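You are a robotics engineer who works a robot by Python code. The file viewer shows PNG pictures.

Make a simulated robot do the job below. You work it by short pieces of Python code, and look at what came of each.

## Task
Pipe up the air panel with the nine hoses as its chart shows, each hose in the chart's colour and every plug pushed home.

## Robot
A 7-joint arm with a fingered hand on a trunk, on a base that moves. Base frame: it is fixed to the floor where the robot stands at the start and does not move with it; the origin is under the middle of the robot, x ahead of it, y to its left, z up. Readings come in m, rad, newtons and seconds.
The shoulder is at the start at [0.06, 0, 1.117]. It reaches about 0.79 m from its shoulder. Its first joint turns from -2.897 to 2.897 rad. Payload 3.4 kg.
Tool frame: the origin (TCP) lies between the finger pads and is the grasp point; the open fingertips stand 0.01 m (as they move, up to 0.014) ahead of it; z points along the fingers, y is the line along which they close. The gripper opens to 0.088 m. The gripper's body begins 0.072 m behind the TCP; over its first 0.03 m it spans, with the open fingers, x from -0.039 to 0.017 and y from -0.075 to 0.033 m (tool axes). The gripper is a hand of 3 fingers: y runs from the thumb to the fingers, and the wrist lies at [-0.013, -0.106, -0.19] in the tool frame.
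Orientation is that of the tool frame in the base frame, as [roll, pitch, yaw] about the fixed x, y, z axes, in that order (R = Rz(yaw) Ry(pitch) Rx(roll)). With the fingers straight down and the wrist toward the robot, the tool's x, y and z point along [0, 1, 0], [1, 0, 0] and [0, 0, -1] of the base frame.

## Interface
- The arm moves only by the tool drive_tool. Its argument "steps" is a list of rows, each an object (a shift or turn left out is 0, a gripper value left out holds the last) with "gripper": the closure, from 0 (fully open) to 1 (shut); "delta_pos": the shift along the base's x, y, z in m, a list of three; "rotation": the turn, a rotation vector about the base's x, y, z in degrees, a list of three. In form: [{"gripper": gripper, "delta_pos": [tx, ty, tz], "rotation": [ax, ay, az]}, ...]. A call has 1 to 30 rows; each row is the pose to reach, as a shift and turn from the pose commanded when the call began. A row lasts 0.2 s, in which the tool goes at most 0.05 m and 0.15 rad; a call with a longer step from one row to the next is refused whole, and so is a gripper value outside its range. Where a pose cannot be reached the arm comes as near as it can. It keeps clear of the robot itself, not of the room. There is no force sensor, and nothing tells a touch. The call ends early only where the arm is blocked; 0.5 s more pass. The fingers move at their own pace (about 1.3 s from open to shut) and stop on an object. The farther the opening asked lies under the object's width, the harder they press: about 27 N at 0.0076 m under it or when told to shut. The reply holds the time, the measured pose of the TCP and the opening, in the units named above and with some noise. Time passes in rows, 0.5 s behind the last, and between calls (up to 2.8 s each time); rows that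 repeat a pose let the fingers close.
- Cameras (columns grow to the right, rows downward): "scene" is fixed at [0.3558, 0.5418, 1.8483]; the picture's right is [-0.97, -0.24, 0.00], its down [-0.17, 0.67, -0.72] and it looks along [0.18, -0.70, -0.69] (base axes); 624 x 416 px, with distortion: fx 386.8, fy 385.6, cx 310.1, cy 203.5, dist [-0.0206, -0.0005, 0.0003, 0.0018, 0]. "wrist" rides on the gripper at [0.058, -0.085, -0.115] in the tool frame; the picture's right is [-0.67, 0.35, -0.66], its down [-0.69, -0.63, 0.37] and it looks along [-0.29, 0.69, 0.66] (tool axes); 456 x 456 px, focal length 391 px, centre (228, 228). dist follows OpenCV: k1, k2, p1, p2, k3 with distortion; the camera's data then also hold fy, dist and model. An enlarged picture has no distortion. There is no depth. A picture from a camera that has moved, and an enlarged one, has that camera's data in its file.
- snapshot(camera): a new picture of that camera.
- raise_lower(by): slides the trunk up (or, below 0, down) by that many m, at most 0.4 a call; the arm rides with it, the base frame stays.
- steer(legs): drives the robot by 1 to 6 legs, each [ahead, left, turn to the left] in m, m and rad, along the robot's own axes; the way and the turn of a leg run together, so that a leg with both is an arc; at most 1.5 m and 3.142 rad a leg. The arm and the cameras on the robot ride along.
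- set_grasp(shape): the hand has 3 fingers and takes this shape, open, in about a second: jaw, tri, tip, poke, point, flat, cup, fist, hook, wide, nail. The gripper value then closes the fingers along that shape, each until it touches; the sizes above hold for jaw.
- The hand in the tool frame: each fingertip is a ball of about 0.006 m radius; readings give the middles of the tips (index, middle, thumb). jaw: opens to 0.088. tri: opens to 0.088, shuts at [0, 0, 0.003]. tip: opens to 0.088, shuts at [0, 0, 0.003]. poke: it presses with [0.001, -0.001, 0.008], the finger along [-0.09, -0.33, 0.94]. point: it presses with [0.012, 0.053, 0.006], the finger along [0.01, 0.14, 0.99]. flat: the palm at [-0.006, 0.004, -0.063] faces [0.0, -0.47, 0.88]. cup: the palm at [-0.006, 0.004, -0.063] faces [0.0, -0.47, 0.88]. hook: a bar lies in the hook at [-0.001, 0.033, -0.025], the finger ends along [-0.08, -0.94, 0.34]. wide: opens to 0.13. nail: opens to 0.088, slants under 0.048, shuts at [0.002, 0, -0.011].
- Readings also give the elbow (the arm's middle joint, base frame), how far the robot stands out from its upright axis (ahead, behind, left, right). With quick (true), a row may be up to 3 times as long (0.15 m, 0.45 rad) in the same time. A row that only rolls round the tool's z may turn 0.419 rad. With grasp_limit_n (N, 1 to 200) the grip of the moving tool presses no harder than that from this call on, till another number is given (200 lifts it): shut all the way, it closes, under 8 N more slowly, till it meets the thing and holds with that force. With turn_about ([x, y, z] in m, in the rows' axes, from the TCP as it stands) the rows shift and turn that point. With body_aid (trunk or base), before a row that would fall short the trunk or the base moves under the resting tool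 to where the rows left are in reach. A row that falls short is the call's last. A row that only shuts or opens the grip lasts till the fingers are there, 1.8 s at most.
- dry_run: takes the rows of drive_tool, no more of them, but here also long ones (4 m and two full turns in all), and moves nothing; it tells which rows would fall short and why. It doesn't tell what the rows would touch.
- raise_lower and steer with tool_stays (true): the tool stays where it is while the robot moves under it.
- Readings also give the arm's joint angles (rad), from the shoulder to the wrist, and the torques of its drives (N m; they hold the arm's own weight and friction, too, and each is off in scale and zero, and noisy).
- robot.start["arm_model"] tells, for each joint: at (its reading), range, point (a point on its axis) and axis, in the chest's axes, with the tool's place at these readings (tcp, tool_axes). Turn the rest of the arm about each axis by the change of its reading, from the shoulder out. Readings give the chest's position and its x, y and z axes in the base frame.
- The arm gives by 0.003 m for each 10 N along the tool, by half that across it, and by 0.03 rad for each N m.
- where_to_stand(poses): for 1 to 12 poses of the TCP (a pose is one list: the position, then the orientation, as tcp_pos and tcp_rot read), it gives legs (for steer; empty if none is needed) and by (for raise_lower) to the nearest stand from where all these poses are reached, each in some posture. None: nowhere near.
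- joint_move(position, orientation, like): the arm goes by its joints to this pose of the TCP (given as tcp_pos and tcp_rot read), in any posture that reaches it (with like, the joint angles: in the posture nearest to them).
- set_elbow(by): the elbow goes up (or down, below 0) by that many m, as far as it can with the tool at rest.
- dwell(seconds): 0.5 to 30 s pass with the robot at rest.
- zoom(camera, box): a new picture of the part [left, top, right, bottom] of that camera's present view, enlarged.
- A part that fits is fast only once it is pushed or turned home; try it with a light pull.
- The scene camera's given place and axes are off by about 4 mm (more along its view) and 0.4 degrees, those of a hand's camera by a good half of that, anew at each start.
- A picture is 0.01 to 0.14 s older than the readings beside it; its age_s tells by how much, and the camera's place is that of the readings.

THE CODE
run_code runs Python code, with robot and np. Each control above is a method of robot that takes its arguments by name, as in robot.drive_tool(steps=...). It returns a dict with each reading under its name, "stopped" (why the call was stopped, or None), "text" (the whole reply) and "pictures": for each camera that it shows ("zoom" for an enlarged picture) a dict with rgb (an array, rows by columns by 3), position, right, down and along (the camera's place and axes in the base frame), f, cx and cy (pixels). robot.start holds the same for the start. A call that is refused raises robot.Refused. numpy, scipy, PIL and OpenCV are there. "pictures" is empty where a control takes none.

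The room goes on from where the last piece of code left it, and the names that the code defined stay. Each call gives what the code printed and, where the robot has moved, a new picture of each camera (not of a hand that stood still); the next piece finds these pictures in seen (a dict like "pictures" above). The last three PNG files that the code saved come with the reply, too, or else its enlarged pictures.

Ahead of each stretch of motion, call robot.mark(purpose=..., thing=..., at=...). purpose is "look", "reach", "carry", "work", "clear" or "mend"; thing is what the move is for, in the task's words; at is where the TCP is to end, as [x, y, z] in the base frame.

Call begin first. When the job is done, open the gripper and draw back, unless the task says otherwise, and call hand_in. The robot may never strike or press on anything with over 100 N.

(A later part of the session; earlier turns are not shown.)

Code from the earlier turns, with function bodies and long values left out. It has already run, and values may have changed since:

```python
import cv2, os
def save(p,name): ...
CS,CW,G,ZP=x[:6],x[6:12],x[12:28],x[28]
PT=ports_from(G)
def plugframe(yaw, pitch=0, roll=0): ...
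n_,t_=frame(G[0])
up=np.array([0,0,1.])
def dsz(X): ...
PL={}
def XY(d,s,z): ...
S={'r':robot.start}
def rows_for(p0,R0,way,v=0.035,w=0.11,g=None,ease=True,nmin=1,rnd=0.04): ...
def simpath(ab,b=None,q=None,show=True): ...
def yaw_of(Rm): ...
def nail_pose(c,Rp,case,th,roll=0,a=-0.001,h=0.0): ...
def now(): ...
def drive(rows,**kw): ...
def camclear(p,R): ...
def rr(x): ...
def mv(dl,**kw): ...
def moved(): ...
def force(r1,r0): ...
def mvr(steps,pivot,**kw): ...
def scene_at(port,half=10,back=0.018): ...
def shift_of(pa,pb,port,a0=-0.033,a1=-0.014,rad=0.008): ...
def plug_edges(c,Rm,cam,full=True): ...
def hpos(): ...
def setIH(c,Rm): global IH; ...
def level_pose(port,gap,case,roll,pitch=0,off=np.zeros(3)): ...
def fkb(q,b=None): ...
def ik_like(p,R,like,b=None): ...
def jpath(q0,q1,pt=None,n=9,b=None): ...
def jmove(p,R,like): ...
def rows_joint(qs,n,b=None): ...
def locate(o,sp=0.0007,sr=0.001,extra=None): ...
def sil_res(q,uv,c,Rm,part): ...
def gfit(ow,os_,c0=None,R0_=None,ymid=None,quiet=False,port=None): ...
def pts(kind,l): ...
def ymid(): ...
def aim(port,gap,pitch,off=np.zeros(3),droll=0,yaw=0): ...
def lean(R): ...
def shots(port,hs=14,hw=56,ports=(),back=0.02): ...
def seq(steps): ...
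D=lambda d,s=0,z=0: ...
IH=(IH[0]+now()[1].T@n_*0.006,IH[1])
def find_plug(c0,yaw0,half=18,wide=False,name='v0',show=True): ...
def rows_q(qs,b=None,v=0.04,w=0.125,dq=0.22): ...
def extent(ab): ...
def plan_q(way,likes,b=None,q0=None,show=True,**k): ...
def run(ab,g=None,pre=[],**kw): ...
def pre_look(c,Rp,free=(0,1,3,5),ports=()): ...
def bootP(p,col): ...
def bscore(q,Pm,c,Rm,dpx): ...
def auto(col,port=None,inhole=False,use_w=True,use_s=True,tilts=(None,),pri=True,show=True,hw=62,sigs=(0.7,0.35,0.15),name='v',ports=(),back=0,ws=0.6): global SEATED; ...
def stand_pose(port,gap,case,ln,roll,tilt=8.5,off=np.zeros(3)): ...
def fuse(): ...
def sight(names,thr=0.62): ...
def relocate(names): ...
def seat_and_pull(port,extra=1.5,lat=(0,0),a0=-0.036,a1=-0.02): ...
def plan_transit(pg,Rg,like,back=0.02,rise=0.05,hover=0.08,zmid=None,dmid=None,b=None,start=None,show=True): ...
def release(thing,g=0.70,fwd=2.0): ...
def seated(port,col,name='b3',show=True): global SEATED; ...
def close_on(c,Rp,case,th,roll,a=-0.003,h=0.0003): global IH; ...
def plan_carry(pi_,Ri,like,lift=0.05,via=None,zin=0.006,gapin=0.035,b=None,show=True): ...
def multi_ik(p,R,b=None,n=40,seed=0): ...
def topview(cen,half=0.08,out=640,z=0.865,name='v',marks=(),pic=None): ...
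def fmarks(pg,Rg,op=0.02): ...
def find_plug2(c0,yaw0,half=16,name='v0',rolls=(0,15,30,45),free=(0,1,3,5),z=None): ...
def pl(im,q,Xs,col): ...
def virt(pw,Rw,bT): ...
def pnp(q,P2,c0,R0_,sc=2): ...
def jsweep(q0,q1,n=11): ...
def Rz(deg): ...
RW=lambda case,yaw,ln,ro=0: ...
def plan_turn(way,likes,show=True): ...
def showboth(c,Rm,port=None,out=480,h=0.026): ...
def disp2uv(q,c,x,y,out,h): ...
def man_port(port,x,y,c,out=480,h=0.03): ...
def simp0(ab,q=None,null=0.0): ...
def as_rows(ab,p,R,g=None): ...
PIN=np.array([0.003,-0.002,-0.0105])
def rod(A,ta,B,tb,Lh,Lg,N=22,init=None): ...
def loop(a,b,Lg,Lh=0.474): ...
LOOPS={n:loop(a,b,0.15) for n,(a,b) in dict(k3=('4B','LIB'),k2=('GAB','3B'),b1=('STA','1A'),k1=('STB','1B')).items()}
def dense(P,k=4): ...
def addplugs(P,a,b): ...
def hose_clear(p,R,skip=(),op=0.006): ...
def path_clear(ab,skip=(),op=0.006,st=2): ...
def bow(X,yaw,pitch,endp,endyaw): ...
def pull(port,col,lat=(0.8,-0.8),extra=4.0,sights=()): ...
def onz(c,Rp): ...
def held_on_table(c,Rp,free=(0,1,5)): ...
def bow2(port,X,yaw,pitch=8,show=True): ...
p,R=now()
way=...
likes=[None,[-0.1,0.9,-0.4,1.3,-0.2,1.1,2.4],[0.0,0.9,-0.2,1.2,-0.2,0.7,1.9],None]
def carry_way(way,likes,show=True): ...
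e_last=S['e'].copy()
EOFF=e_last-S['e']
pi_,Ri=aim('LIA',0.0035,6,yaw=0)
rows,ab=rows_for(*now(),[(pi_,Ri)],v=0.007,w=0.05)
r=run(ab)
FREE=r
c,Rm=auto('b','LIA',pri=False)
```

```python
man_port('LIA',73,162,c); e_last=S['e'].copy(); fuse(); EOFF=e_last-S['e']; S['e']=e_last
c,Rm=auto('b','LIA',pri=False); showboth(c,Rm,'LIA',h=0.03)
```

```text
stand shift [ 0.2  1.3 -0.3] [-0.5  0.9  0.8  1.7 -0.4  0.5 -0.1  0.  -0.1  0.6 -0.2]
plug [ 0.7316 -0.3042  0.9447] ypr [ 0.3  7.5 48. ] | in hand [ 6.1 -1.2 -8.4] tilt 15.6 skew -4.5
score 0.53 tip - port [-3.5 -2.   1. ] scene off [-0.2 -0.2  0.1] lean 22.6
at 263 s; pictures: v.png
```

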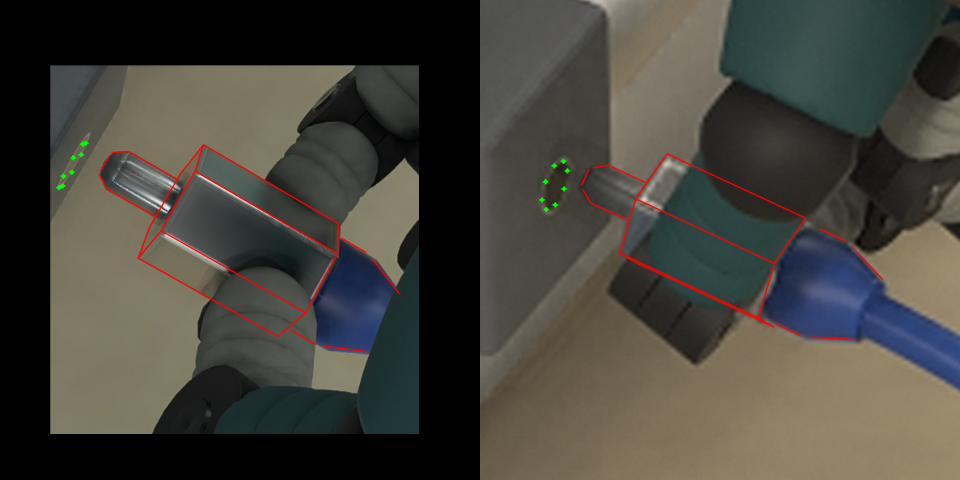

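```python
robot.mark(purpose='work',thing='blue hose, plug into LIFTER A',at=[float(a) for a in now()[0]+XY(0.014,0.002,0.001)])
r=mv([(1.0,2.0,-0.9),(3.2,2.3,-1.1),(6,2.3,-0.8),(7.6,2.4,0.4),(8.4,2.6,1.8)]); moved(); print(force(r,FREE)); fuse(); S['e']=S['e']+EOFF
c,Rm=auto('b','LIA',pri=False,inhole=True,tilts=(None,20)); showboth(c,Rm,'LIA',h=0.03)
```

```text
t 263.9 stopped None tcp dsz [ 0.7353 -0.2996  0.9348] open 0.0064 q [-0.201, 0.962, -0.414, 1.141, 0.012, 0.777, 1.791] tq [-1.68, -17.43, -1.48, -8.94, 0.08, -1.81, 0.08]
moved fk [ 7.   2.3 -0.5] tcp [ 6.   2.8 -0.2]
[5.8 2.2 5.2]
plug [ 0.7375 -0.3014  0.9452] ypr [-2.8  3.5 46.7] | in hand [ 6.6 -1.7 -9.3] tilt 18.2 skew -0.6
score 0.55 tip - port [ 2.8 -0.1  0.2] scene off [ 0.2 -0.   0.1] lean 22.4
at 264 s; pictures: scene, wrist, v.png
```

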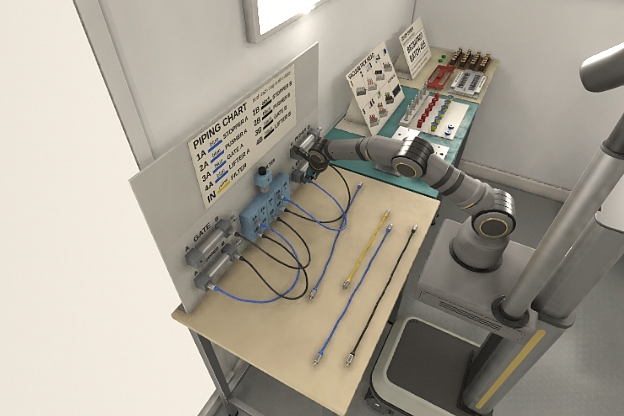

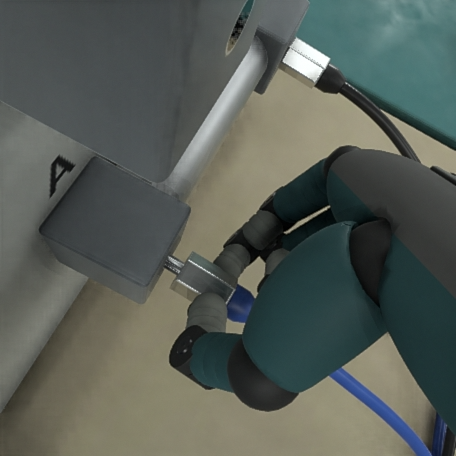

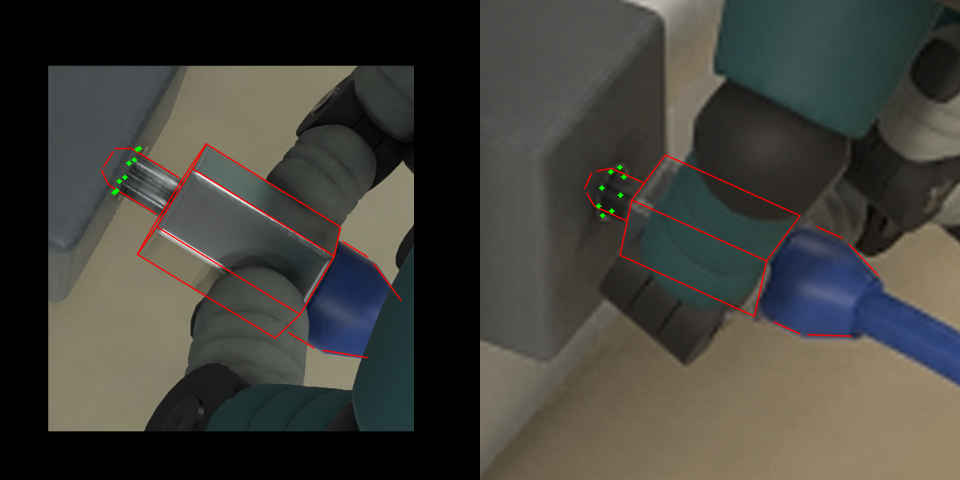

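```python
r=mv([(3,-0.3,0),(6.5,-0.3,-0.1),(10,-0.2,-0.2),(13,-0.1,-0.2)]); moved(); print(force(r,FREE)); fuse(); S['e']=S['e']+EOFF
c,Rm=auto('b','LIA',pri=False,inhole=True,back=0.002); showboth(c,Rm,'LIA',h=0.03)
```

```text
t 265.1 stopped None tcp dsz [ 0.7421 -0.3012  0.9348] open 0.0069 q [-0.182, 1.007, -0.407, 1.056, 0.019, 0.822, 1.789] tq [-2.71, -18.99, -1.37, -11.73, 0.28, -3.85, 0.32]
moved fk [ 8.6  0.  -0.8] tcp [ 6.8 -1.6  0. ]
[16.   2.4  4.6]
plug [ 0.7432 -0.3019  0.9459] ypr [ 0.3  1.2 44.5] | in hand [  5.1  -2.  -10.4] tilt 21.3 skew -2.9
score 0.57 tip - port [8.6 0.4 0.1] scene off [0.4 0.  0.2] lean 22.3
at 265 s; pictures: scene, wrist, v.png
```

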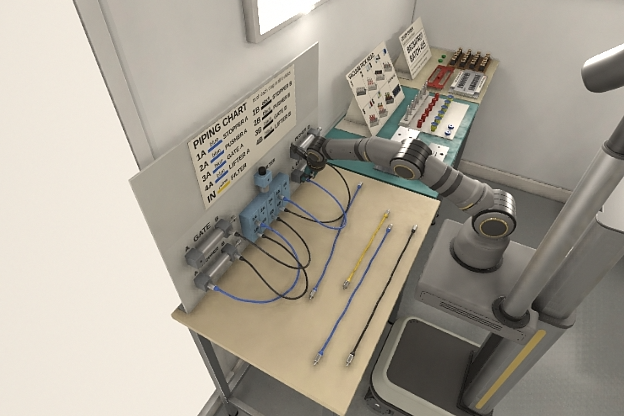

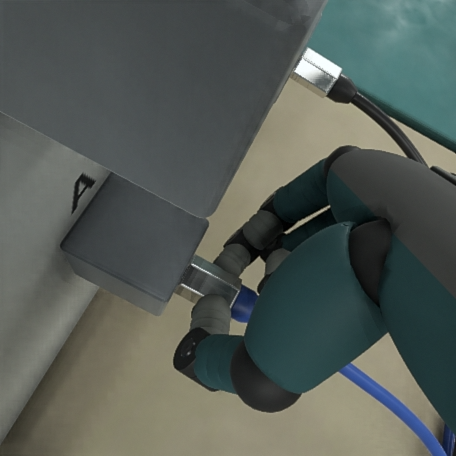

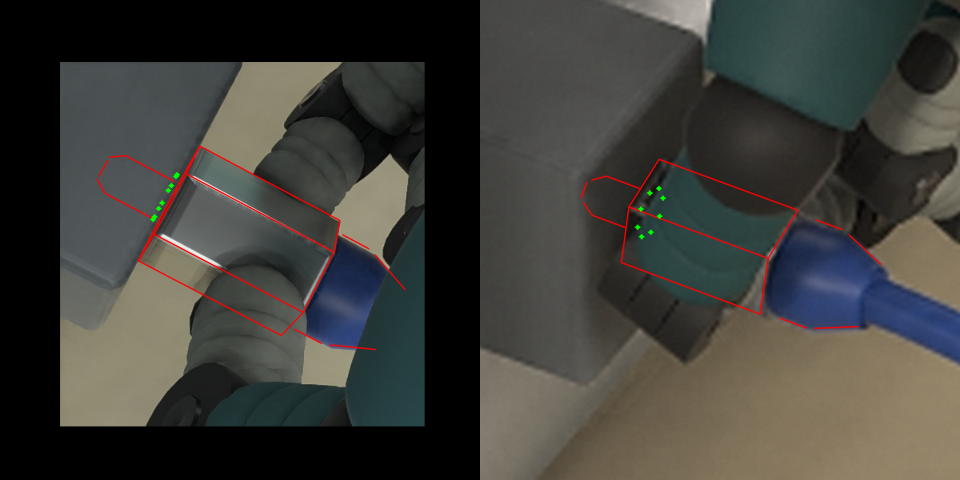

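```python
def wz(): return np.asarray(robot.zoom(camera='wrist',box=[160,235,240,315])['pictures']['zoom']['rgb']).astype(np.uint8)
w0=wz(); pa=scene_at('LIA'); r=mv([(1,0,-0.2),(2,0,-0.4)]); pb=scene_at('LIA'); f1=force(r,FREE); sh=shift_of(pa,pb,'LIA',-0.036,-0.02,0.006); print(f1,sh); w1=wz()
if sh[0][0]<0.7:
    back=f1[0]*0.45+4.5; r=mv([(-back*0.35,0,0),(-back*0.7,-0.3,-0.4),(-back*0.92,-0.5,-0.8),(-back,-0.5,-0.8)]); pc=scene_at('LIA'); print('pull',force(r,FREE),shift_of(pb,pc,'LIA',-0.036,-0.02,0.006))
save(np.hstack([cv2.resize(w,(380,380),interpolation=cv2.INTER_AREA) for w in (w0,w1,wz())]),'v1')
cK,RK=find_plug(PL['k4R'][0],PL['k4R'][1],wide=True)
```

```text
t 266.1 stopped None tcp dsz [ 0.7457 -0.3006  0.9358] open 0.0068 q [-0.178, 1.016, -0.407, 1.037, 0.021, 0.829, 1.789] tq [-1.65, -18.61, -1.55, -11.59, 0.16, -3.96, 0.26]
[17.2  1.   3.4] (array([0.2, 1. ]), np.float64(0.967))
t 267.1 stopped None tcp dsz [ 0.7426 -0.2997  0.9361] open 0.0062 q [-0.194, 0.979, -0.412, 1.108, 0.016, 0.784, 1.787] tq [-1.2, -13.11, -1.06, -3.25, -0.07, 0.7, -0.18]
pull [-5.3  2.1  0.3] (array([ 0.47, -1.71]), np.float64(0.955))
plug on table [ 0.333  -0.3316  0.8686] [-91.1  -0.    0. ] 0.4
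at 267 s; pictures: scene, wrist, v1.png, v0.png
```

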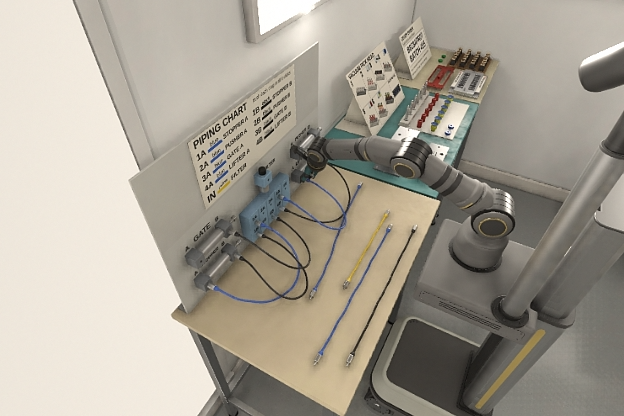

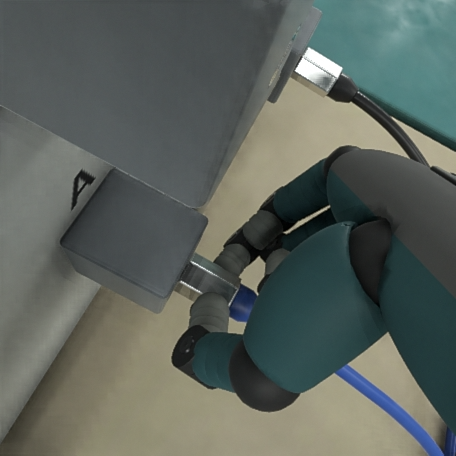

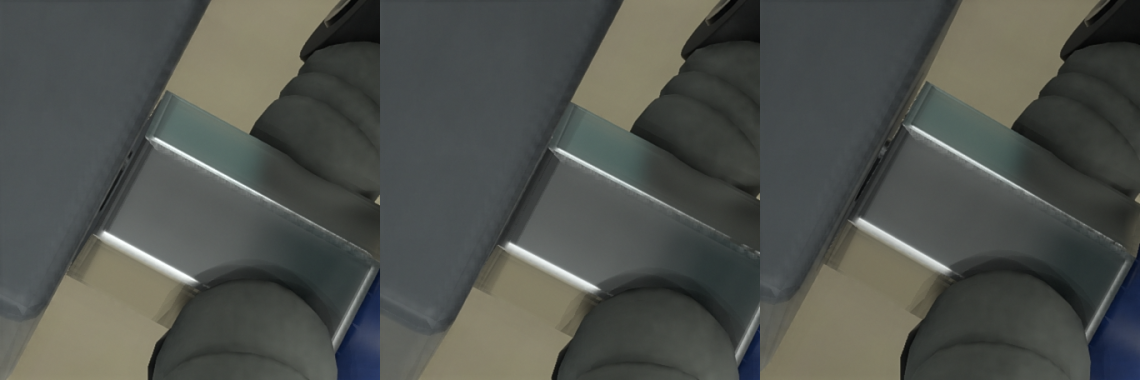

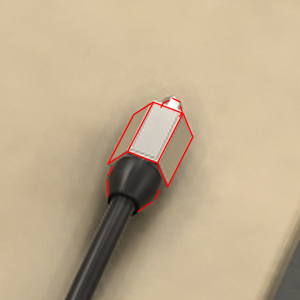

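```python
def tract(L0,path,yaws=None):
    Lp=np.array(L0,float)
    for a,b in zip(path[:-1],path[1:]):
        for f in np.linspace(0,1,40):
            x=np.array(a)+(np.array(b)-a)*f; h=x[2]-0.868; ch=x[3]-0.25*h*h/0.2
            ell=np.sqrt(ch**2-h*h); v=x[:2]-Lp; n=np.linalg.norm(v)
            if n>ell: Lp=Lp+v/n*(n-ell)
    return np.round(Lp,3)
print('k3',tract((0.367,0.107),[(0.366,-0.412,0.868,0.519),(0.374,-0.412,0.95,0.519),(0.52,-0.419,1.01,0.515),(0.61,-0.425,0.984,0.505),(0.744,-0.422,0.946,0.5)]))
print('k2',tract((0.476,-0.293),[(0.477,0.225,0.868,0.519),(0.497,0.217,0.93,0.519),(0.58,0.17,1.01,0.515),(0.68,0.10,1.05,0.505),(0.744,0.097,1.051,0.5)]))
print('k4 direct',tract((0.336,0.187),[(0.333,-0.33,0.868,0.519),(0.34,-0.34,0.95,0.519),(0.52,-0.39,1.05,0.515),(0.65,-0.42,1.06,0.505),(0.744,-0.422,1.051,0.5)]))
for via in ((0.36,-0.55,1.02),(0.36,-0.58,1.08),(0.38,-0.62,1.06)):
    print('k4 via',via,tract((0.336,0.187),[(0.333,-0.33,0.868,0.519),(0.335,-0.38,0.95,0.519),(*via,0.519),(0.55,-0.52,1.07,0.515),(0.66,-0.43,1.06,0.505),(0.744,-0.422,1.051,0.5)]))
pg,Rg=nail_pose(cK,RK,'A',23,roll=2,a=-0.003,h=0.009)
print(np.round(ik_like(pg,Rg,np.array([-0.8,1.1,-1.1,2.1,0.4,1.0,2.6]))[0],2))
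topview(XY(0.52,-0.15,0.865),half=0.36,out=800,name='v0',pic=robot.zoom(camera='scene',box=[200,140,500,380])['pictures']['zoom']);
```

```text
k3 [ 0.427 -0.053]
k2 [ 0.501 -0.246]
k4 direct [ 0.453 -0.119]
k4 via (0.36, -0.55, 1.02) [ 0.401 -0.18 ]
k4 via (0.36, -0.58, 1.08) [ 0.387 -0.2  ]
k4 via (0.38, -0.62, 1.06) [ 0.381 -0.21 ]
[-1.    0.99 -1.04  2.28  0.53  1.06  2.78]
at 267 s; pictures: v0.png
```

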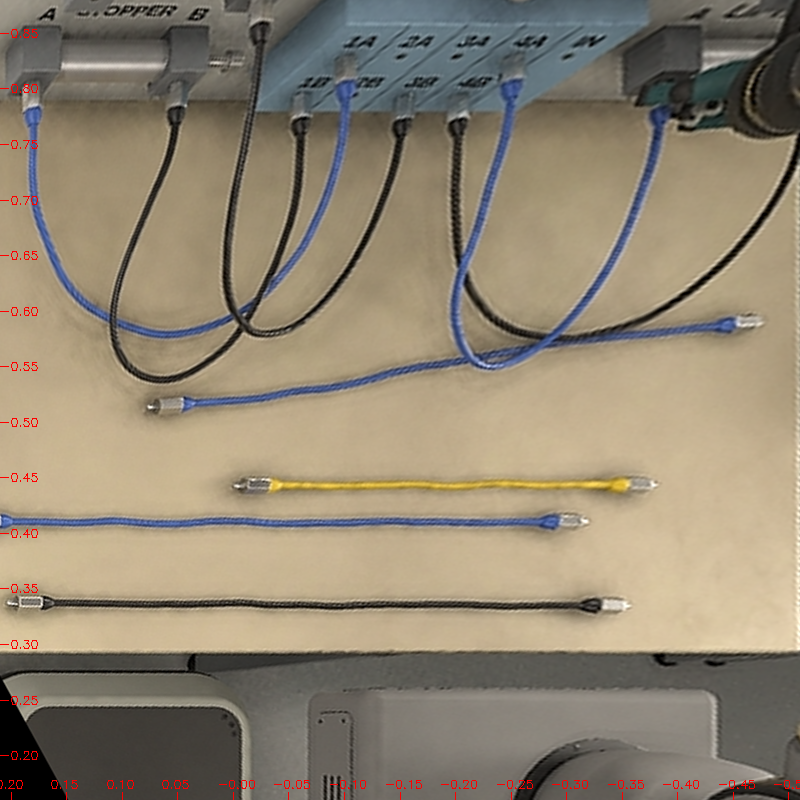

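```python
def scan(d,s,yw,case,th,ro,likes):
    pg_,Rg_=nail_pose(XY(d,s,ZP),plugframe(G[0]+np.radians(yw)),case,th,roll=ro,a=-0.003); o=[]
    for lk in likes:
        q,e=ik_like(pg_,Rg_,np.array(lk,float)); o.append((np.round(q,2).tolist(),round(e,4),round(dsz(fkb(q)[2][3])[2],2)))
    print((d,s,yw,case,th),o)
for d,s,yw in ((0.39,-0.15,128),(0.385,-0.18,135),(0.37,-0.21,142)):
    for th in (8,19): scan(d,s,yw,'B',th,-11,([0.7,1.25,1.25,2.02,-0.8,1.3,-2.7],[0.9,1.6,1.5,2.02,-1.1,1.5,-2.4]))
for yw in (-105,-120):
    for th in (10,22): scan(0.34,-0.322,yw,'A',th,2,([-1.0,1.25,-1.25,2.2,0.8,1.2,2.6],[-1.1,1.6,-1.5,2.2,1.1,1.4,2.4]))
```

```text
(0.39, -0.15, 128, 'B', 8) [([0.69, 1.12, 1.18, 2.13, -0.99, 1.35, -2.72], np.float64(0.0001), np.float64(1.22)), ([0.81, 1.49, 1.37, 2.13, -1.25, 1.66, -2.57], np.float64(0.0), np.float64(1.13))]
(0.39, -0.15, 128, 'B', 19) [([0.78, 1.2, 1.2, 2.07, -0.93, 1.4, -2.92], np.float64(0.0001), np.float64(1.2)), ([0.88, 1.57, 1.39, 2.07, -1.19, 1.68, -2.76], np.float64(0.0), np.float64(1.11))]
(0.385, -0.18, 135, 'B', 8) [([0.78, 1.08, 1.18, 2.2, -1.05, 1.37, -2.85], np.float64(0.0), np.float64(1.23)), ([0.9, 1.46, 1.36, 2.2, -1.29, 1.68, -2.72], np.float64(0.0), np.float64(1.14))]
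(0.385, -0.18, 135, 'B', 19) [([0.89, 1.28, 1.25, 2.12, -1.06, 1.52, -3.0], np.float64(0.0001), np.float64(1.18)), ([0.96, 1.54, 1.37, 2.12, -1.22, 1.72, -2.91], np.float64(0.0001), np.float64(1.12))]
(0.37, -0.21, 142, 'B', 8) [([0.89, 1.04, 1.19, 2.31, -1.11, 1.36, -2.97], np.float64(0.0), np.float64(1.24)), ([1.02, 1.42, 1.34, 2.31, -1.34, 1.69, -2.85], np.float64(0.0001), np.float64(1.15))]
(0.37, -0.21, 142, 'B', 19) [([1.09, 1.68, 1.41, 2.21, -1.37, 1.9, -3.0], np.float64(0.0002), np.float64(1.08)), ([1.09, 1.68, 1.41, 2.21, -1.37, 1.9, -3.0], np.float64(0.0002), np.float64(1.08))]
(0.34, -0.322, -105, 'A', 10) [([-0.89, 1.16, -1.15, 2.2, 0.86, 1.33, 2.51], np.float64(0.0), np.float64(1.21)), ([-1.01, 1.51, -1.31, 2.2, 1.1, 1.6, 2.34], np.float64(0.0), np.float64(1.13))]
(0.34, -0.322, -105, 'A', 22) [([-1.0, 1.26, -1.15, 2.17, 0.83, 1.34, 2.71], np.float64(0.0), np.float64(1.19)), ([-1.12, 1.59, -1.3, 2.17, 1.07, 1.59, 2.53], np.float64(0.0002), np.float64(1.1))]
(0.34, -0.322, -120, 'A', 10) [([-0.78, 1.17, -1.15, 2.16, 0.92, 1.43, 2.65], np.float64(0.0), np.float64(1.21)), ([-0.9, 1.5, -1.31, 2.16, 1.15, 1.69, 2.5], np.float64(0.0), np.float64(1.13))]
(0.34, -0.322, -120, 'A', 22) [([-0.87, 1.27, -1.15, 2.11, 0.88, 1.45, 2.85], np.float64(0.0), np.float64(1.18)), ([-0.99, 1.59, -1.31, 2.11, 1.1, 1.7, 2.69], np.float64(0.0), np.float64(1.1))]
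at 267 s; pictures: none, as the robot has not moved
```

```python
LOOPS['b3']=dense(addplugs(loop('4A','LIA',0.15),'4A','LIA'))
pg,Rg=nail_pose(cK,RK,'A',20,roll=1,a=-0.003,h=0.010)
def transit(way,likes,skip=(),show=True):
    ab=plan_turn(way,likes,show=show)
    if show: simp0(ab); path_clear(ab,skip=skip)
    return ab
p,R=now()
way=[(p-n_*0.025-R[:,2]*0.05,R),(XY(0.52,-0.32,1.0),RW('A',-45,21,8)),(pg+up*0.08,Rg),(pg,Rg)]
likes=[None,[-0.6,0.6,-0.8,1.8,0,1.0,2.2],[-1.0,1.0,-1.2,2.25,0.5,1.2,2.6],None]
ab=transit(way,likes)
d=robot.dry_run(steps=as_rows(ab,p,R))['text']; print(d)
if d.startswith('every'):
    release('blue hose, plug in LIFTER A',fwd=2.5); p,R=now(); way[0]=(p-n_*0.025-R[:,2]*0.05,R); ab=transit(way,likes,show=False)
    robot.mark(purpose='reach',thing='black hose, plug for PUSHER B',at=[float(a) for a in pg])
    r=run(ab); fuse(); c2,R2=pre_look(cK,RK,free=(0,1,5)); seated('LIA','b')
```

```text
16 rows; postures [[-0.24, 0.73, -0.45, 1.4, -0.02, 0.73, 1.74], [-0.91, 0.54, -0.99, 1.91, -0.17, 1.07, 2.56], [-1.19, 0.93, -1.39, 2.31, 0.43, 1.3, 2.64], [-1.02, 1.08, -1.11, 2.27, 0.64, 1.13, 2.63]]
 front [0.759 0.708 0.666 0.617 0.568 0.527 0.496 0.484] 
 low [0.947 0.975 0.982 0.995 0.979 0.959 0.95  0.889]
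[[0.732, -0.305, 0.95], [0.637, -0.309, 0.979], [0.545, -0.317, 0.995], [0.441, -0.331, 0.965], [0.353, -0.333, 0.949], [0.333, -0.331, 0.868]]
sim end [-0.95  0.96 -1.03  2.27  0.51  1.07  2.74] err 0.0 elbow [ 0.294 -0.074  1.254] min|J6| 0.75 margin [1.75 1.1  1.3  0.27 2.35 0.77 0.26]
[(0.015, 'idx tip', 'b3'), (0.045, 'idx tip', 'b3'), (0.074, 'th tip', 'b3'), (0.105, 'th knuckle', 'b3'), (0.115, 'th knuckle', 'b3'), (0.142, 'th knuckle', 'b3'), (0.183, 'th knuckle', 'b3'), (0.166, 'wrist', 'b3')]
every row is in reach
fingertips at the last pose, as now bent (base frame): [[0.227, -0.399, 0.878], [0.243, -0.381, 0.912], [0.247, -0.404, 0.88]]
t 268.1 stopped None tcp dsz [ 0.7416 -0.2988  0.9366] open 0.0266 q [-0.192, 0.983, -0.41, 1.098, 0.016, 0.792, 1.787] tq [-0.54, -13.91, -2.26, -4.88, -0.23, -0.12, 0.0]
t 271.9 stopped None tcp dsz [ 0.3296 -0.3306  0.8649] open 0.028 q [-0.909, 0.922, -0.984, 2.265, 0.463, 1.047, 2.791] tq [0.08, -7.72, -3.34, -1.01, -0.34, 0.22, -0.04]
  err mm [-2.7  1.2 -2.1] [-2.9  0.2 -3.3] deg [-0.2  0.1 -0.2]
plug [ 0.3343 -0.3317  0.8686] [-1.823  0.     0.   ] 0.41 tips mm [[-5.2, -25.1, 7.4], [-3.9, 15.1, 9.1]]
LIA depth 9.9 yaw,pitch [0.5 5.5] score 0.48
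at 272 s; pictures: scene, wrist, v.png, b3.png
```

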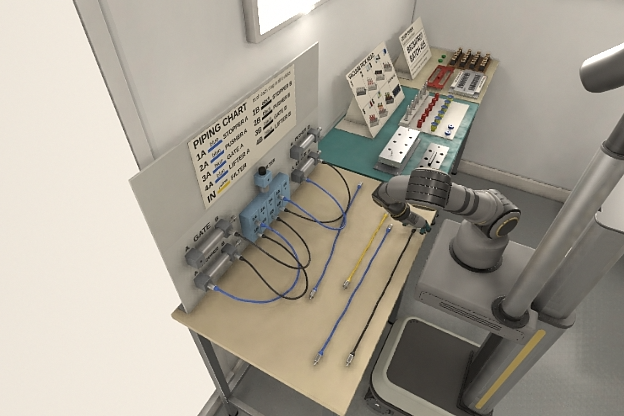

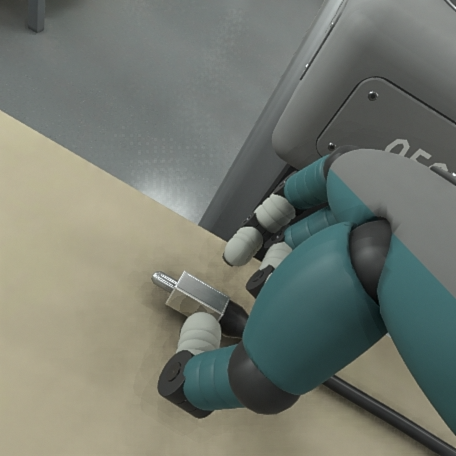

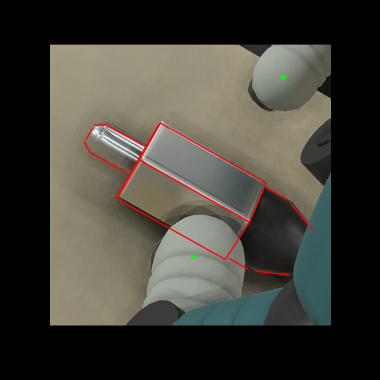

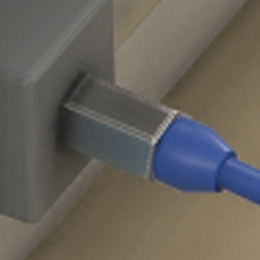

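```python
r=close_on(c2,R2,'A',20,0,a=-0.004,h=-0.0003)
c,Rm=held_on_table(c2,R2)
pi_,Ri=stand_pose('PUB',0.02,'A',22,22,tilt=6); p,R=now()
way=[(p+up*0.06-t_*0.01,R),(XY(0.39,-0.45,1.02),RW('A',-75,28,3)),(XY(0.58,-0.44,1.06),RW('A',-35,30,12)),(pi_-n_*0.035+up*0.006,RW('A',-4,25,21)),(pi_,Ri)]
likes=[None,[-0.5,0.7,-1.0,2.0,0.1,1.2,2.6],[-0.1,0.7,-0.6,1.5,0,1.0,2.1],[0.1,0.8,-0.3,1.1,0,0.9,1.6],None]
ab=carry_way(way,likes); path_clear(ab,op=0); print(robot.dry_run(steps=as_rows(ab,p,R))['text'])
```

```text
t 274.0 stopped None tcp dsz [ 0.335  -0.3306  0.8598] open 0.0103 q [-0.881, 0.946, -0.956, 2.232, 0.461, 1.049, 2.772] tq [-0.03, -7.15, -3.49, -1.34, -0.36, 0.24, 0.0]
[[0.0032, 0.0088, -0.0117], [-0.0072, -0.0029, -0.0432], [0.002, -0.0135, -0.012]] err [ 2.5 -0.8  2. ] [ 1.5 -0.7  1.9]
plug [ 0.3379 -0.3321  0.8686] ypr [-87.8  -0.    0. ] | in hand [ 4.3 -2.4 -7.7] tilt 19.5 skew -2.0
0.4 [[-2.7, -11.1, 3.3], [-3.2, 11.2, 3.3]] [0.8719 0.8718]
19 rows; postures [[-1.0, 0.81, -1.17, 2.27, 0.32, 1.17, 2.76], [-0.92, 0.6, -1.37, 2.13, -0.14, 1.1, 2.66], [-0.45, 0.43, -0.79, 1.74, -0.38, 0.87, 2.36], [0.06, 0.6, -0.33, 1.36, -0.05, 0.79, 1.58], [0.15, 0.79, -0.26, 1.05, 0.0, 0.94, 1.47]]
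 front [0.487 0.492 0.502 0.511 0.553 0.598 0.638 0.674 0.702 0.741] 
 low [0.877 0.935 0.978 1.018 1.021 1.036 1.055 1.044 1.04  1.034]
21 [[0.338, -0.332, 0.871], [0.34, -0.335, 0.884], [0.351, -0.358, 0.942], [0.377, -0.404, 0.986], [0.407, -0.448, 1.025], [0.471, -0.451, 1.029], [0.536, -0.446, 1.046], [0.595, -0.435, 1.065], [0.637, -0.425, 1.055], [0.678, -0.42, 1.052], [0.716, -0.42, 1.046]]
sim end [ 0.18  0.77 -0.2   1.07 -0.05  0.93  1.49] err 0.0 elbow [ 0.341 -0.28   1.282] min|J6| 0.8 margin [1.89 1.12 1.27 0.3  2.4  0.86 0.23]
[(0.143, 'wrist', 'b3'), (0.153, 'wrist', 'b3'), (0.194, 'th knuckle', 'k3'), (0.198, 'th knuckle', 'k3'), (0.207, 'th knuckle', 'k3'), (0.168, 'th knuckle', 'k3'), (0.146, 'th knuckle', 'k3'), (0.142, 'th knuckle', 'k3'), (0.117, 'idx tip', 'k3'), (0.099, 'idx tip', 'k3'), (0.088, 'idx tip', 'k3')]
every row is in reach
fingertips at the last pose, as now bent (base frame): [[0.582, -0.599, 1.045], [0.562, -0.592, 1.074], [0.586, -0.578, 1.054]]
at 274 s; pictures: scene, wrist, v.png
```

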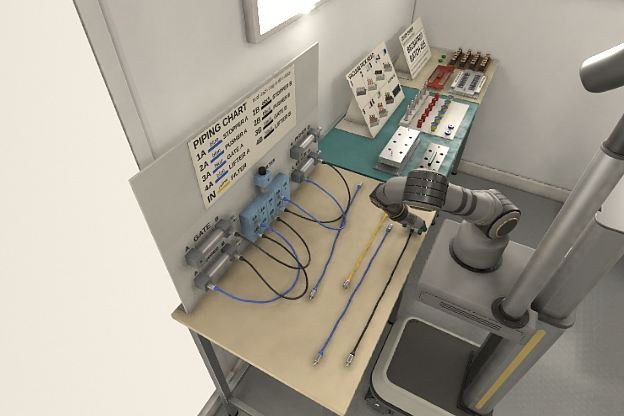

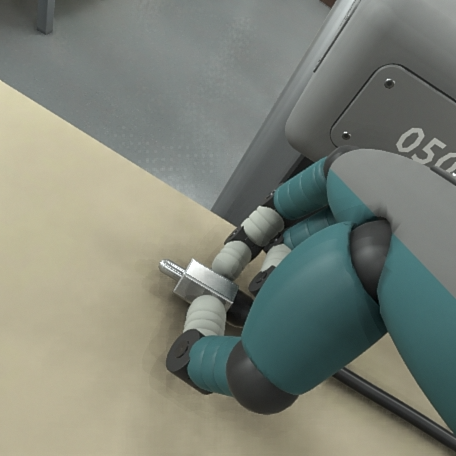

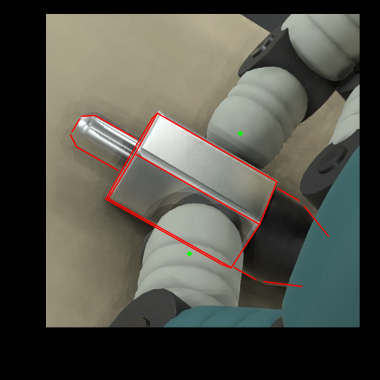

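```python
robot.mark(purpose='mend',thing='black hose, plug for PUSHER B',at=[float(a) for a in now()[0]-up*0.0025])
r=drive([{'delta_pos':D(0,0,-1.0),'gripper':0.8},{'delta_pos':D(-0.5,0.8,-2.6)},{'delta_pos':D(-0.5,0.8,-2.6),'gripper':1.0}],grasp_limit_n=5); fuse(); moved()
c,Rm=held_on_table(c,Rm,free=(0,1,3,5))
pi_,Ri=stand_pose('PUB',0.02,'A',22,22,tilt=6); p,R=now()
way[0]=(p+up*0.06-t_*0.01,R); way[-2]=(pi_-n_*0.035+up*0.006,way[-2][1]); way[-1]=(pi_,Ri); ab=carry_way(way,likes,show=False)
```

```text
t 276.5 stopped None tcp dsz [ 0.3369 -0.3301  0.8571] open 0.0118 q [-0.88, 0.951, -0.949, 2.229, 0.466, 1.047, 2.773] tq [0.17, -7.07, -2.94, -1.68, -0.12, 0.02, -0.05]
moved fk [ 0.3  1.2 -2.1] tcp [ 1.9  0.5 -2.7]
plug [ 0.3393 -0.3319  0.8686] ypr [-87.2  -0.   -2.3] | in hand [ 5.9 -2.6 -9.8] tilt 19.6 skew -2.6
0.42 [[-3.3, -13.0, -0.7], [-4.0, 10.5, 0.2]] [0.8678 0.8688]
at 277 s; pictures: scene, wrist, v.png
```

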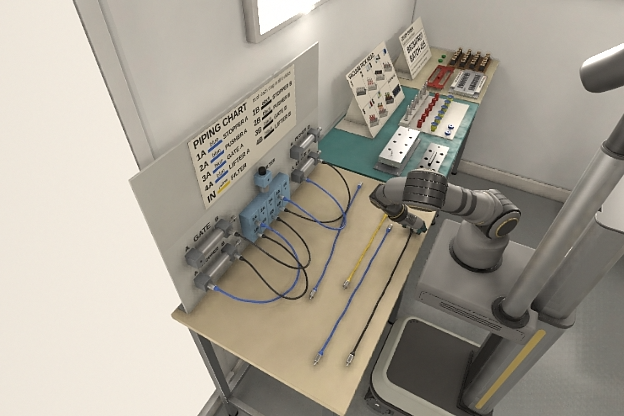

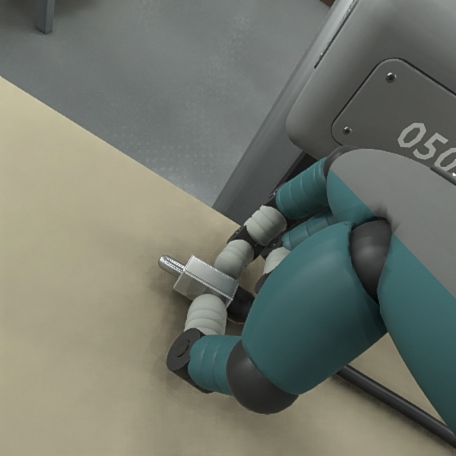

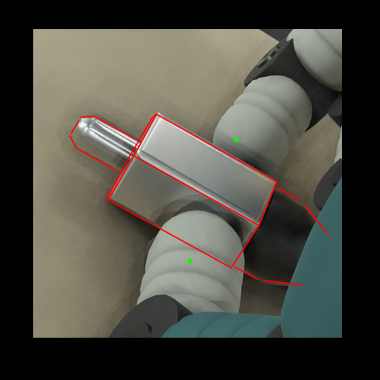

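```python
robot.mark(purpose='carry',thing='black hose, plug for PUSHER B',at=[float(a) for a in pi_])
r=run(ab,g=1.0,grasp_limit_n=27); print(r['fingertips'])
relocate(['PUB'])
c,Rm=auto('k','PUB',tilts=((8,0,0),(0,0,0),(-6,0,-15),(10,0,-20))); showboth(c,Rm,'PUB',h=0.03)
```

```text
t 282.1 stopped None tcp dsz [ 0.7108 -0.4191  1.0348] open 0.0061 q [-0.037, 0.836, -0.604, 1.08, 0.323, 0.934, 1.311] tq [-0.39, -13.46, -2.41, -4.75, -0.12, -0.38, -0.05]
  err mm [-0.8 -2.1 -1.1] [-2.9 -0.8 -0.1] deg [-0.1 -0.3  0.2]
[[0.0045, 0.009, -0.01], [-0.0065, -0.0023, -0.0502], [0.0029, -0.0124, -0.0108]]
PUB 0.66 [-1.7 -1.7] | 
stand shift [0.  1.2 0.5] [-1.   0.   0.5  1.7  0.7  0.2 -0.5  0.2  2.5 -0.8 -0.6]
0.81 [-5.8 15.7 22.9]; 0.8 [-5.5 16.1 19.2]; 0.8 [-5.5 16.  19.2]; 0.8 [-5.5 16.  19.2]; plug [ 0.7165 -0.4209  1.0441] ypr [-5.8 15.7 22.9] | in hand [ 6.9 -2.  -7.6] tilt 5.5 skew -0.4
score 0.81 tip - port [-19.   -0.6  -2. ] scene off [0.4 0.1 0.1] lean 22.2
at 282 s; pictures: scene, wrist, v.png
```

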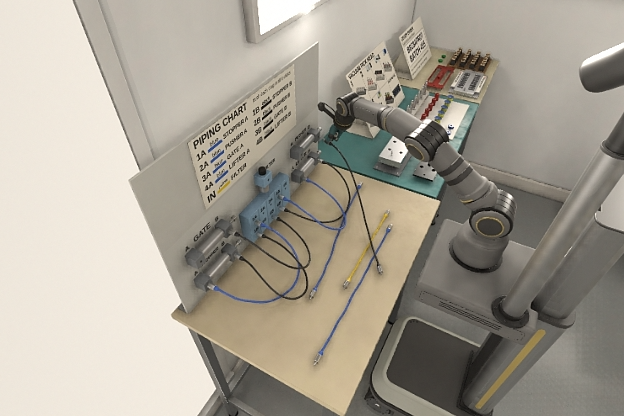

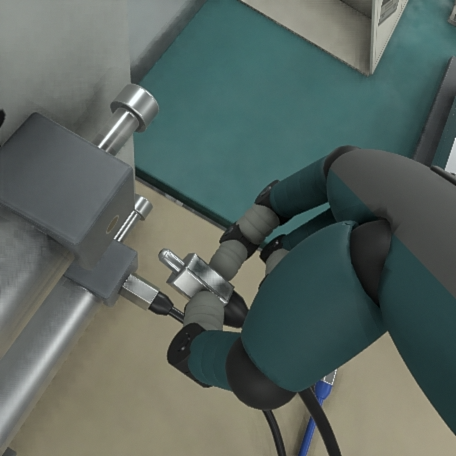

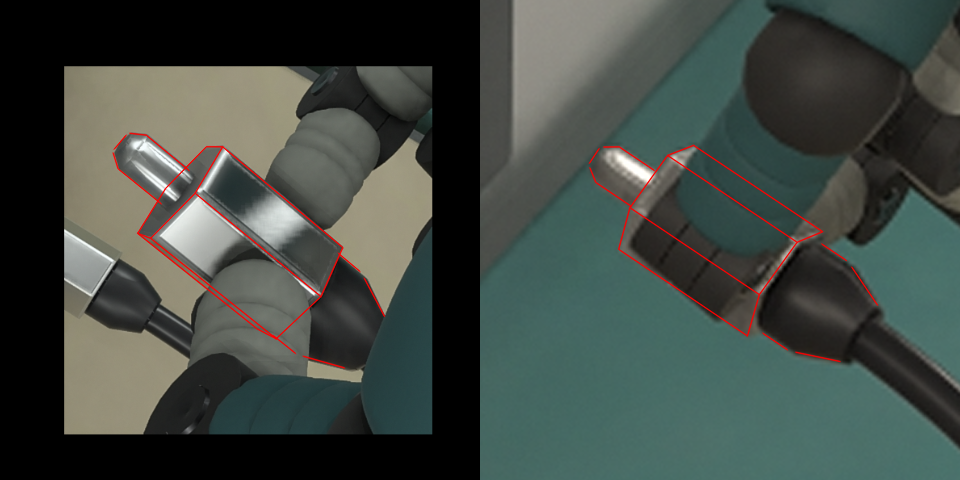

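```python
e_last=S['e'].copy(); fuse(); EOFF=e_last-S['e']; S['e']=e_last
pi_,Ri=aim('PUB',0.0035,13,yaw=-1)
print(dsz(pi_),lean(Ri),camclear(pi_,Ri))
rows,ab=rows_for(*now(),[(pi_,Ri)],v=0.007,w=0.05); simpath(ab+[(pi_+n_*0.009,Ri)])
r=run(ab); FREE=r; fuse(); S['e']=S['e']+EOFF*0.8
c,Rm=auto('k','PUB',pri=False); showboth(c,Rm,'PUB',h=0.03)
```

```text
[ 0.7277 -0.4205  1.0374] 17.9 [ 0.7586 -0.3823  1.1967]
end q [ 0.06  0.99 -0.57  0.77  0.33  1.09  1.27] err 0.0001 elbow [ 0.3713 -0.2693  1.2381] wrist [ 0.6598 -0.3893  1.2386] sw 0.555 margin [2.81 1.07 1.97 0.74 2.54 0.91 1.7 ]
t 283.3 stopped None tcp dsz [ 0.7282 -0.4192  1.0384] open 0.0061 q [0.038, 0.955, -0.574, 0.829, 0.319, 1.075, 1.26] tq [-0.21, -14.34, -2.52, -4.59, -0.19, -0.3, -0.06]
  err mm [1.1 0.5 0.8] [0.5 1.4 1. ] deg [-0.2  0.2  0.1]
plug [ 0.7335 -0.4205  1.0472] ypr [-1.3 13.1 21.1] | in hand [ 6.7 -1.6 -7.2] tilt 5.1 skew -0.1
score 0.79 tip - port [-1.8  1.2  0.3] scene off [0.1 0.  0. ] lean 17.8
at 283 s; pictures: scene, wrist, v.png
```

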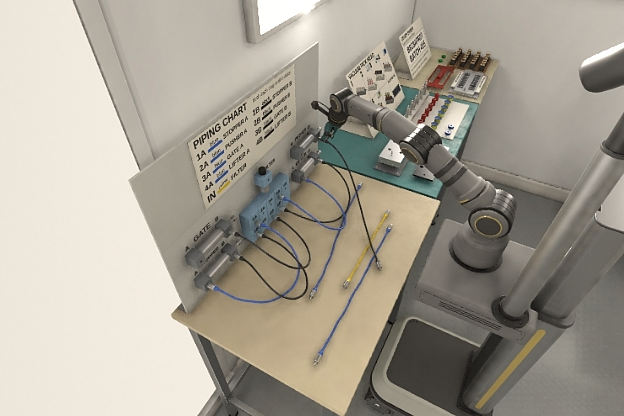

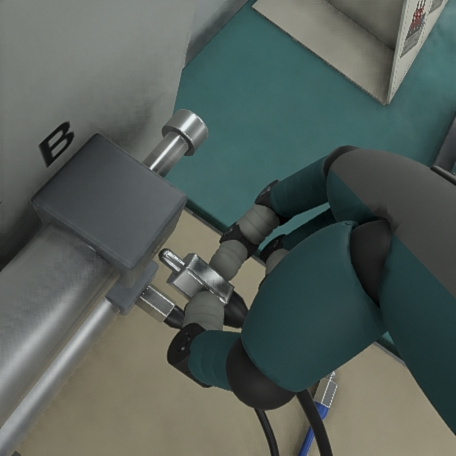

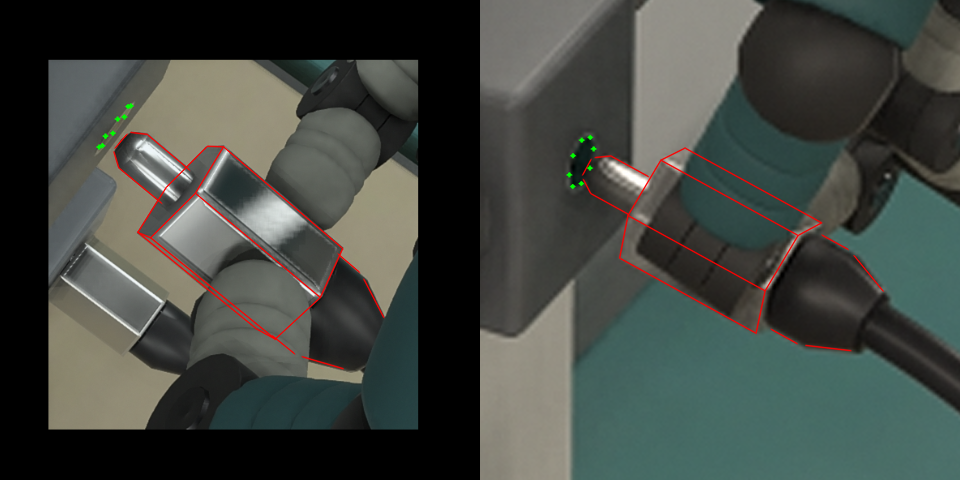

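```python
robot.mark(purpose='work',thing='black hose, plug into PUSHER B',at=[float(a) for a in now()[0]+XY(0.012,-0.001,0.004)])
r=mvr([(0.8,-1.3,-0.3,t_*0),(3.4,-1.4,-0.1,t_*0),(5.8,-1.4,0.8,t_*-1),(6.2,-1.3,2.6,t_*-3.5),(6.4,-1.2,4.6,t_*-6)],PIN); moved(); print(force(r,FREE)); fuse(); S['e']=S['e']+EOFF*0.8
c,Rm=auto('k','PUB',pri=False,inhole=True,tilts=((18,0),(12,0))); showboth(c,Rm,'PUB',h=0.03)
```

```text
t 284.8 stopped None tcp dsz [ 0.7347 -0.4207  1.0407] open 0.0055 q [0.012, 0.88, -0.564, 0.981, 0.344, 0.909, 1.241] tq [-0.2, -16.62, -3.28, -7.06, 0.02, -1.52, 0.16]
moved fk [ 5.8 -1.5  3.2] tcp [ 6.5 -1.5  2.3]
[ 4.4 -1.5  3.7]
plug [ 0.7372 -0.4221  1.0492] ypr [ 1.2  5.9 20.6] | in hand [ 4.2 -1.1 -6.6] tilt 18.1 skew 2.3
score 0.68 tip - port [2.3 0.3 0. ] scene off [ 0.1 -0.2  0.2] lean 23.2
at 285 s; pictures: scene, wrist, v.png
```

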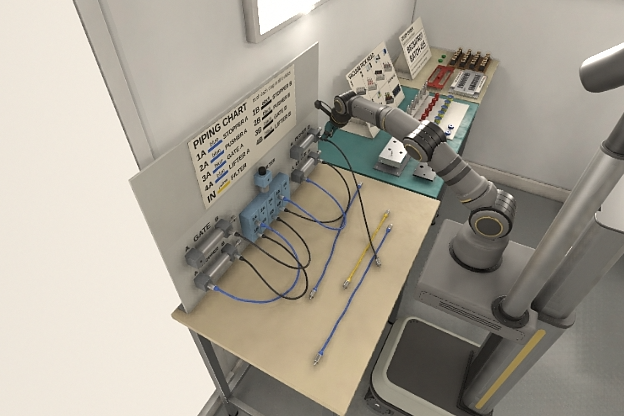

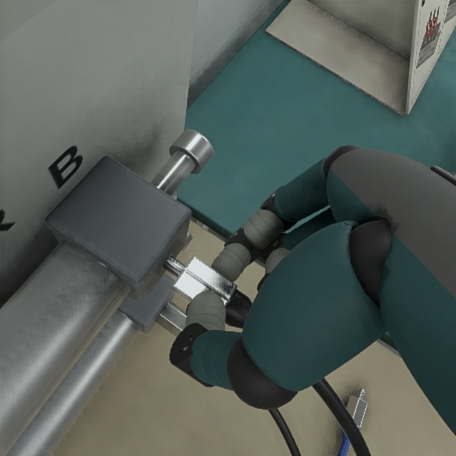

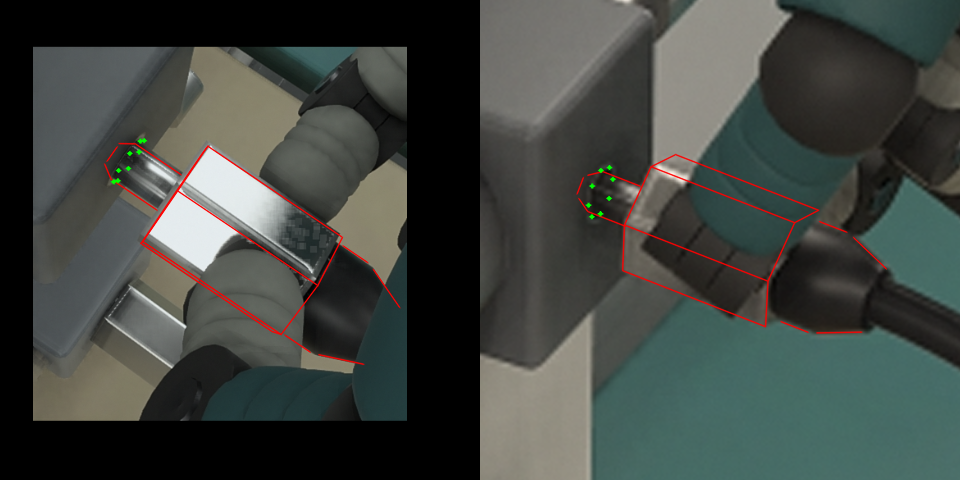

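```python
r=mv([(1,0.4,0.7),(3,0.6,0.9),(5.5,0.7,0.8),(7.5,0.7,0.7)]); moved(); print(force(r,FREE)); fuse(); S['e']=S['e']+EOFF*0.8
c,Rm=auto('k','PUB',pri=False,inhole=True,back=0.001); showboth(c,Rm,'PUB',h=0.03)
```

```text
t 286.0 stopped None tcp dsz [ 0.7379 -0.4214  1.0429] open 0.0045 q [0.023, 0.904, -0.562, 0.937, 0.344, 0.929, 1.248] tq [-0.31, -16.75, -2.36, -9.08, 0.56, -2.69, 0.39]
moved fk [ 3.9 -0.7 -0.1] tcp [ 3.2 -0.7  2.2]
[11.5 -2.5  3.6]
plug [ 0.7395 -0.4234  1.0498] ypr [ 2.6  5.4 21.9] | in hand [ 3.6 -0.5 -6.1] tilt 19.1 skew 1.2
score 0.7 tip - port [ 4.8 -0.1  0.2] scene off [ 0.4  0.5 -0.3] lean 23.1
at 286 s; pictures: scene, wrist, v.png
```

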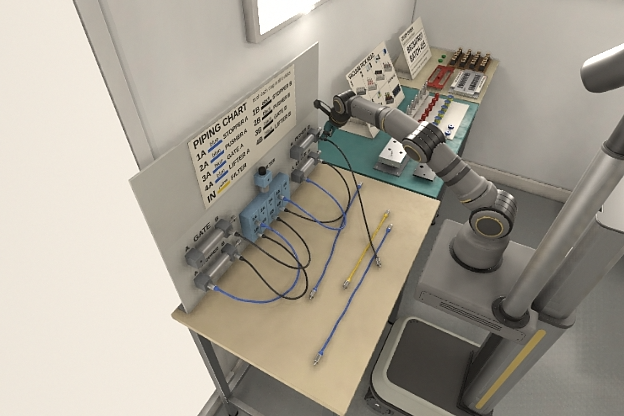

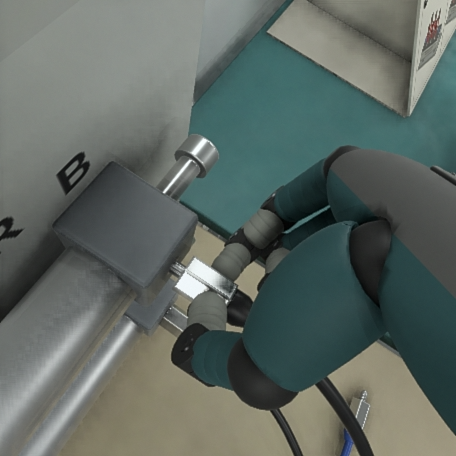

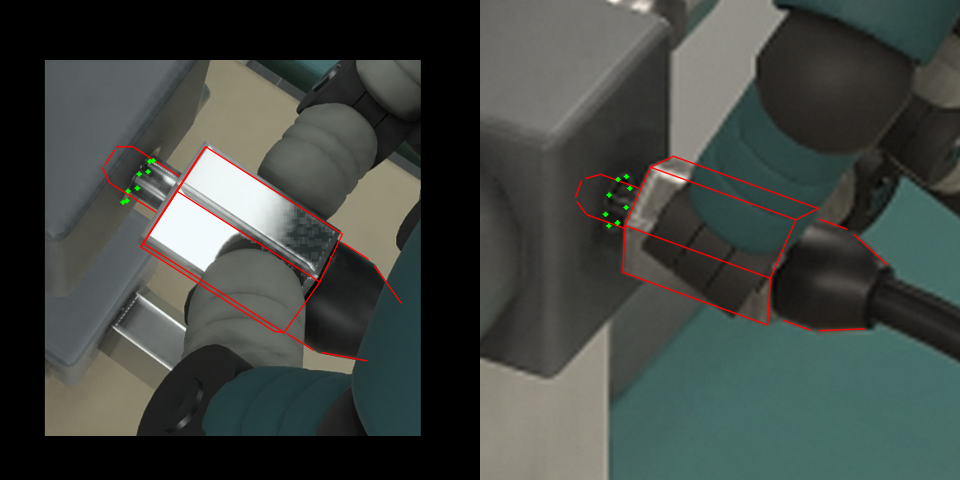

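```python
r=mv([(2,0.6,0.2),(5,0.9,0.2),(8,1.0,0.1)]); moved(); print(force(r,FREE)); fuse(); S['e']=S['e']+EOFF*0.8
c,Rm=auto('k','PUB',pri=False,inhole=True,back=0.0015); showboth(c,Rm,'PUB',h=0.03)
```

```text
t 287.3 stopped None tcp dsz [ 0.7436 -0.4219  1.0428] open 0.0045 q [0.04, 0.946, -0.56, 0.859, 0.347, 0.963, 1.267] tq [-1.53, -17.19, -1.59, -10.39, 0.98, -3.95, 0.42]
moved fk [7.6 0.3 0.1] tcp [ 5.7 -0.5 -0.1]
[18.4 -2.6  3.2]
plug [ 0.7445 -0.423   1.0507] ypr [ 2.4  4.4 24.6] | in hand [ 2.8 -1.1 -7.4] tilt 19.9 skew 1.5
score 0.7 tip - port [ 9.5 -0.   0.8] scene off [-0.2  0.2 -0.3] lean 23.1
at 287 s; pictures: scene, wrist, v.png
```

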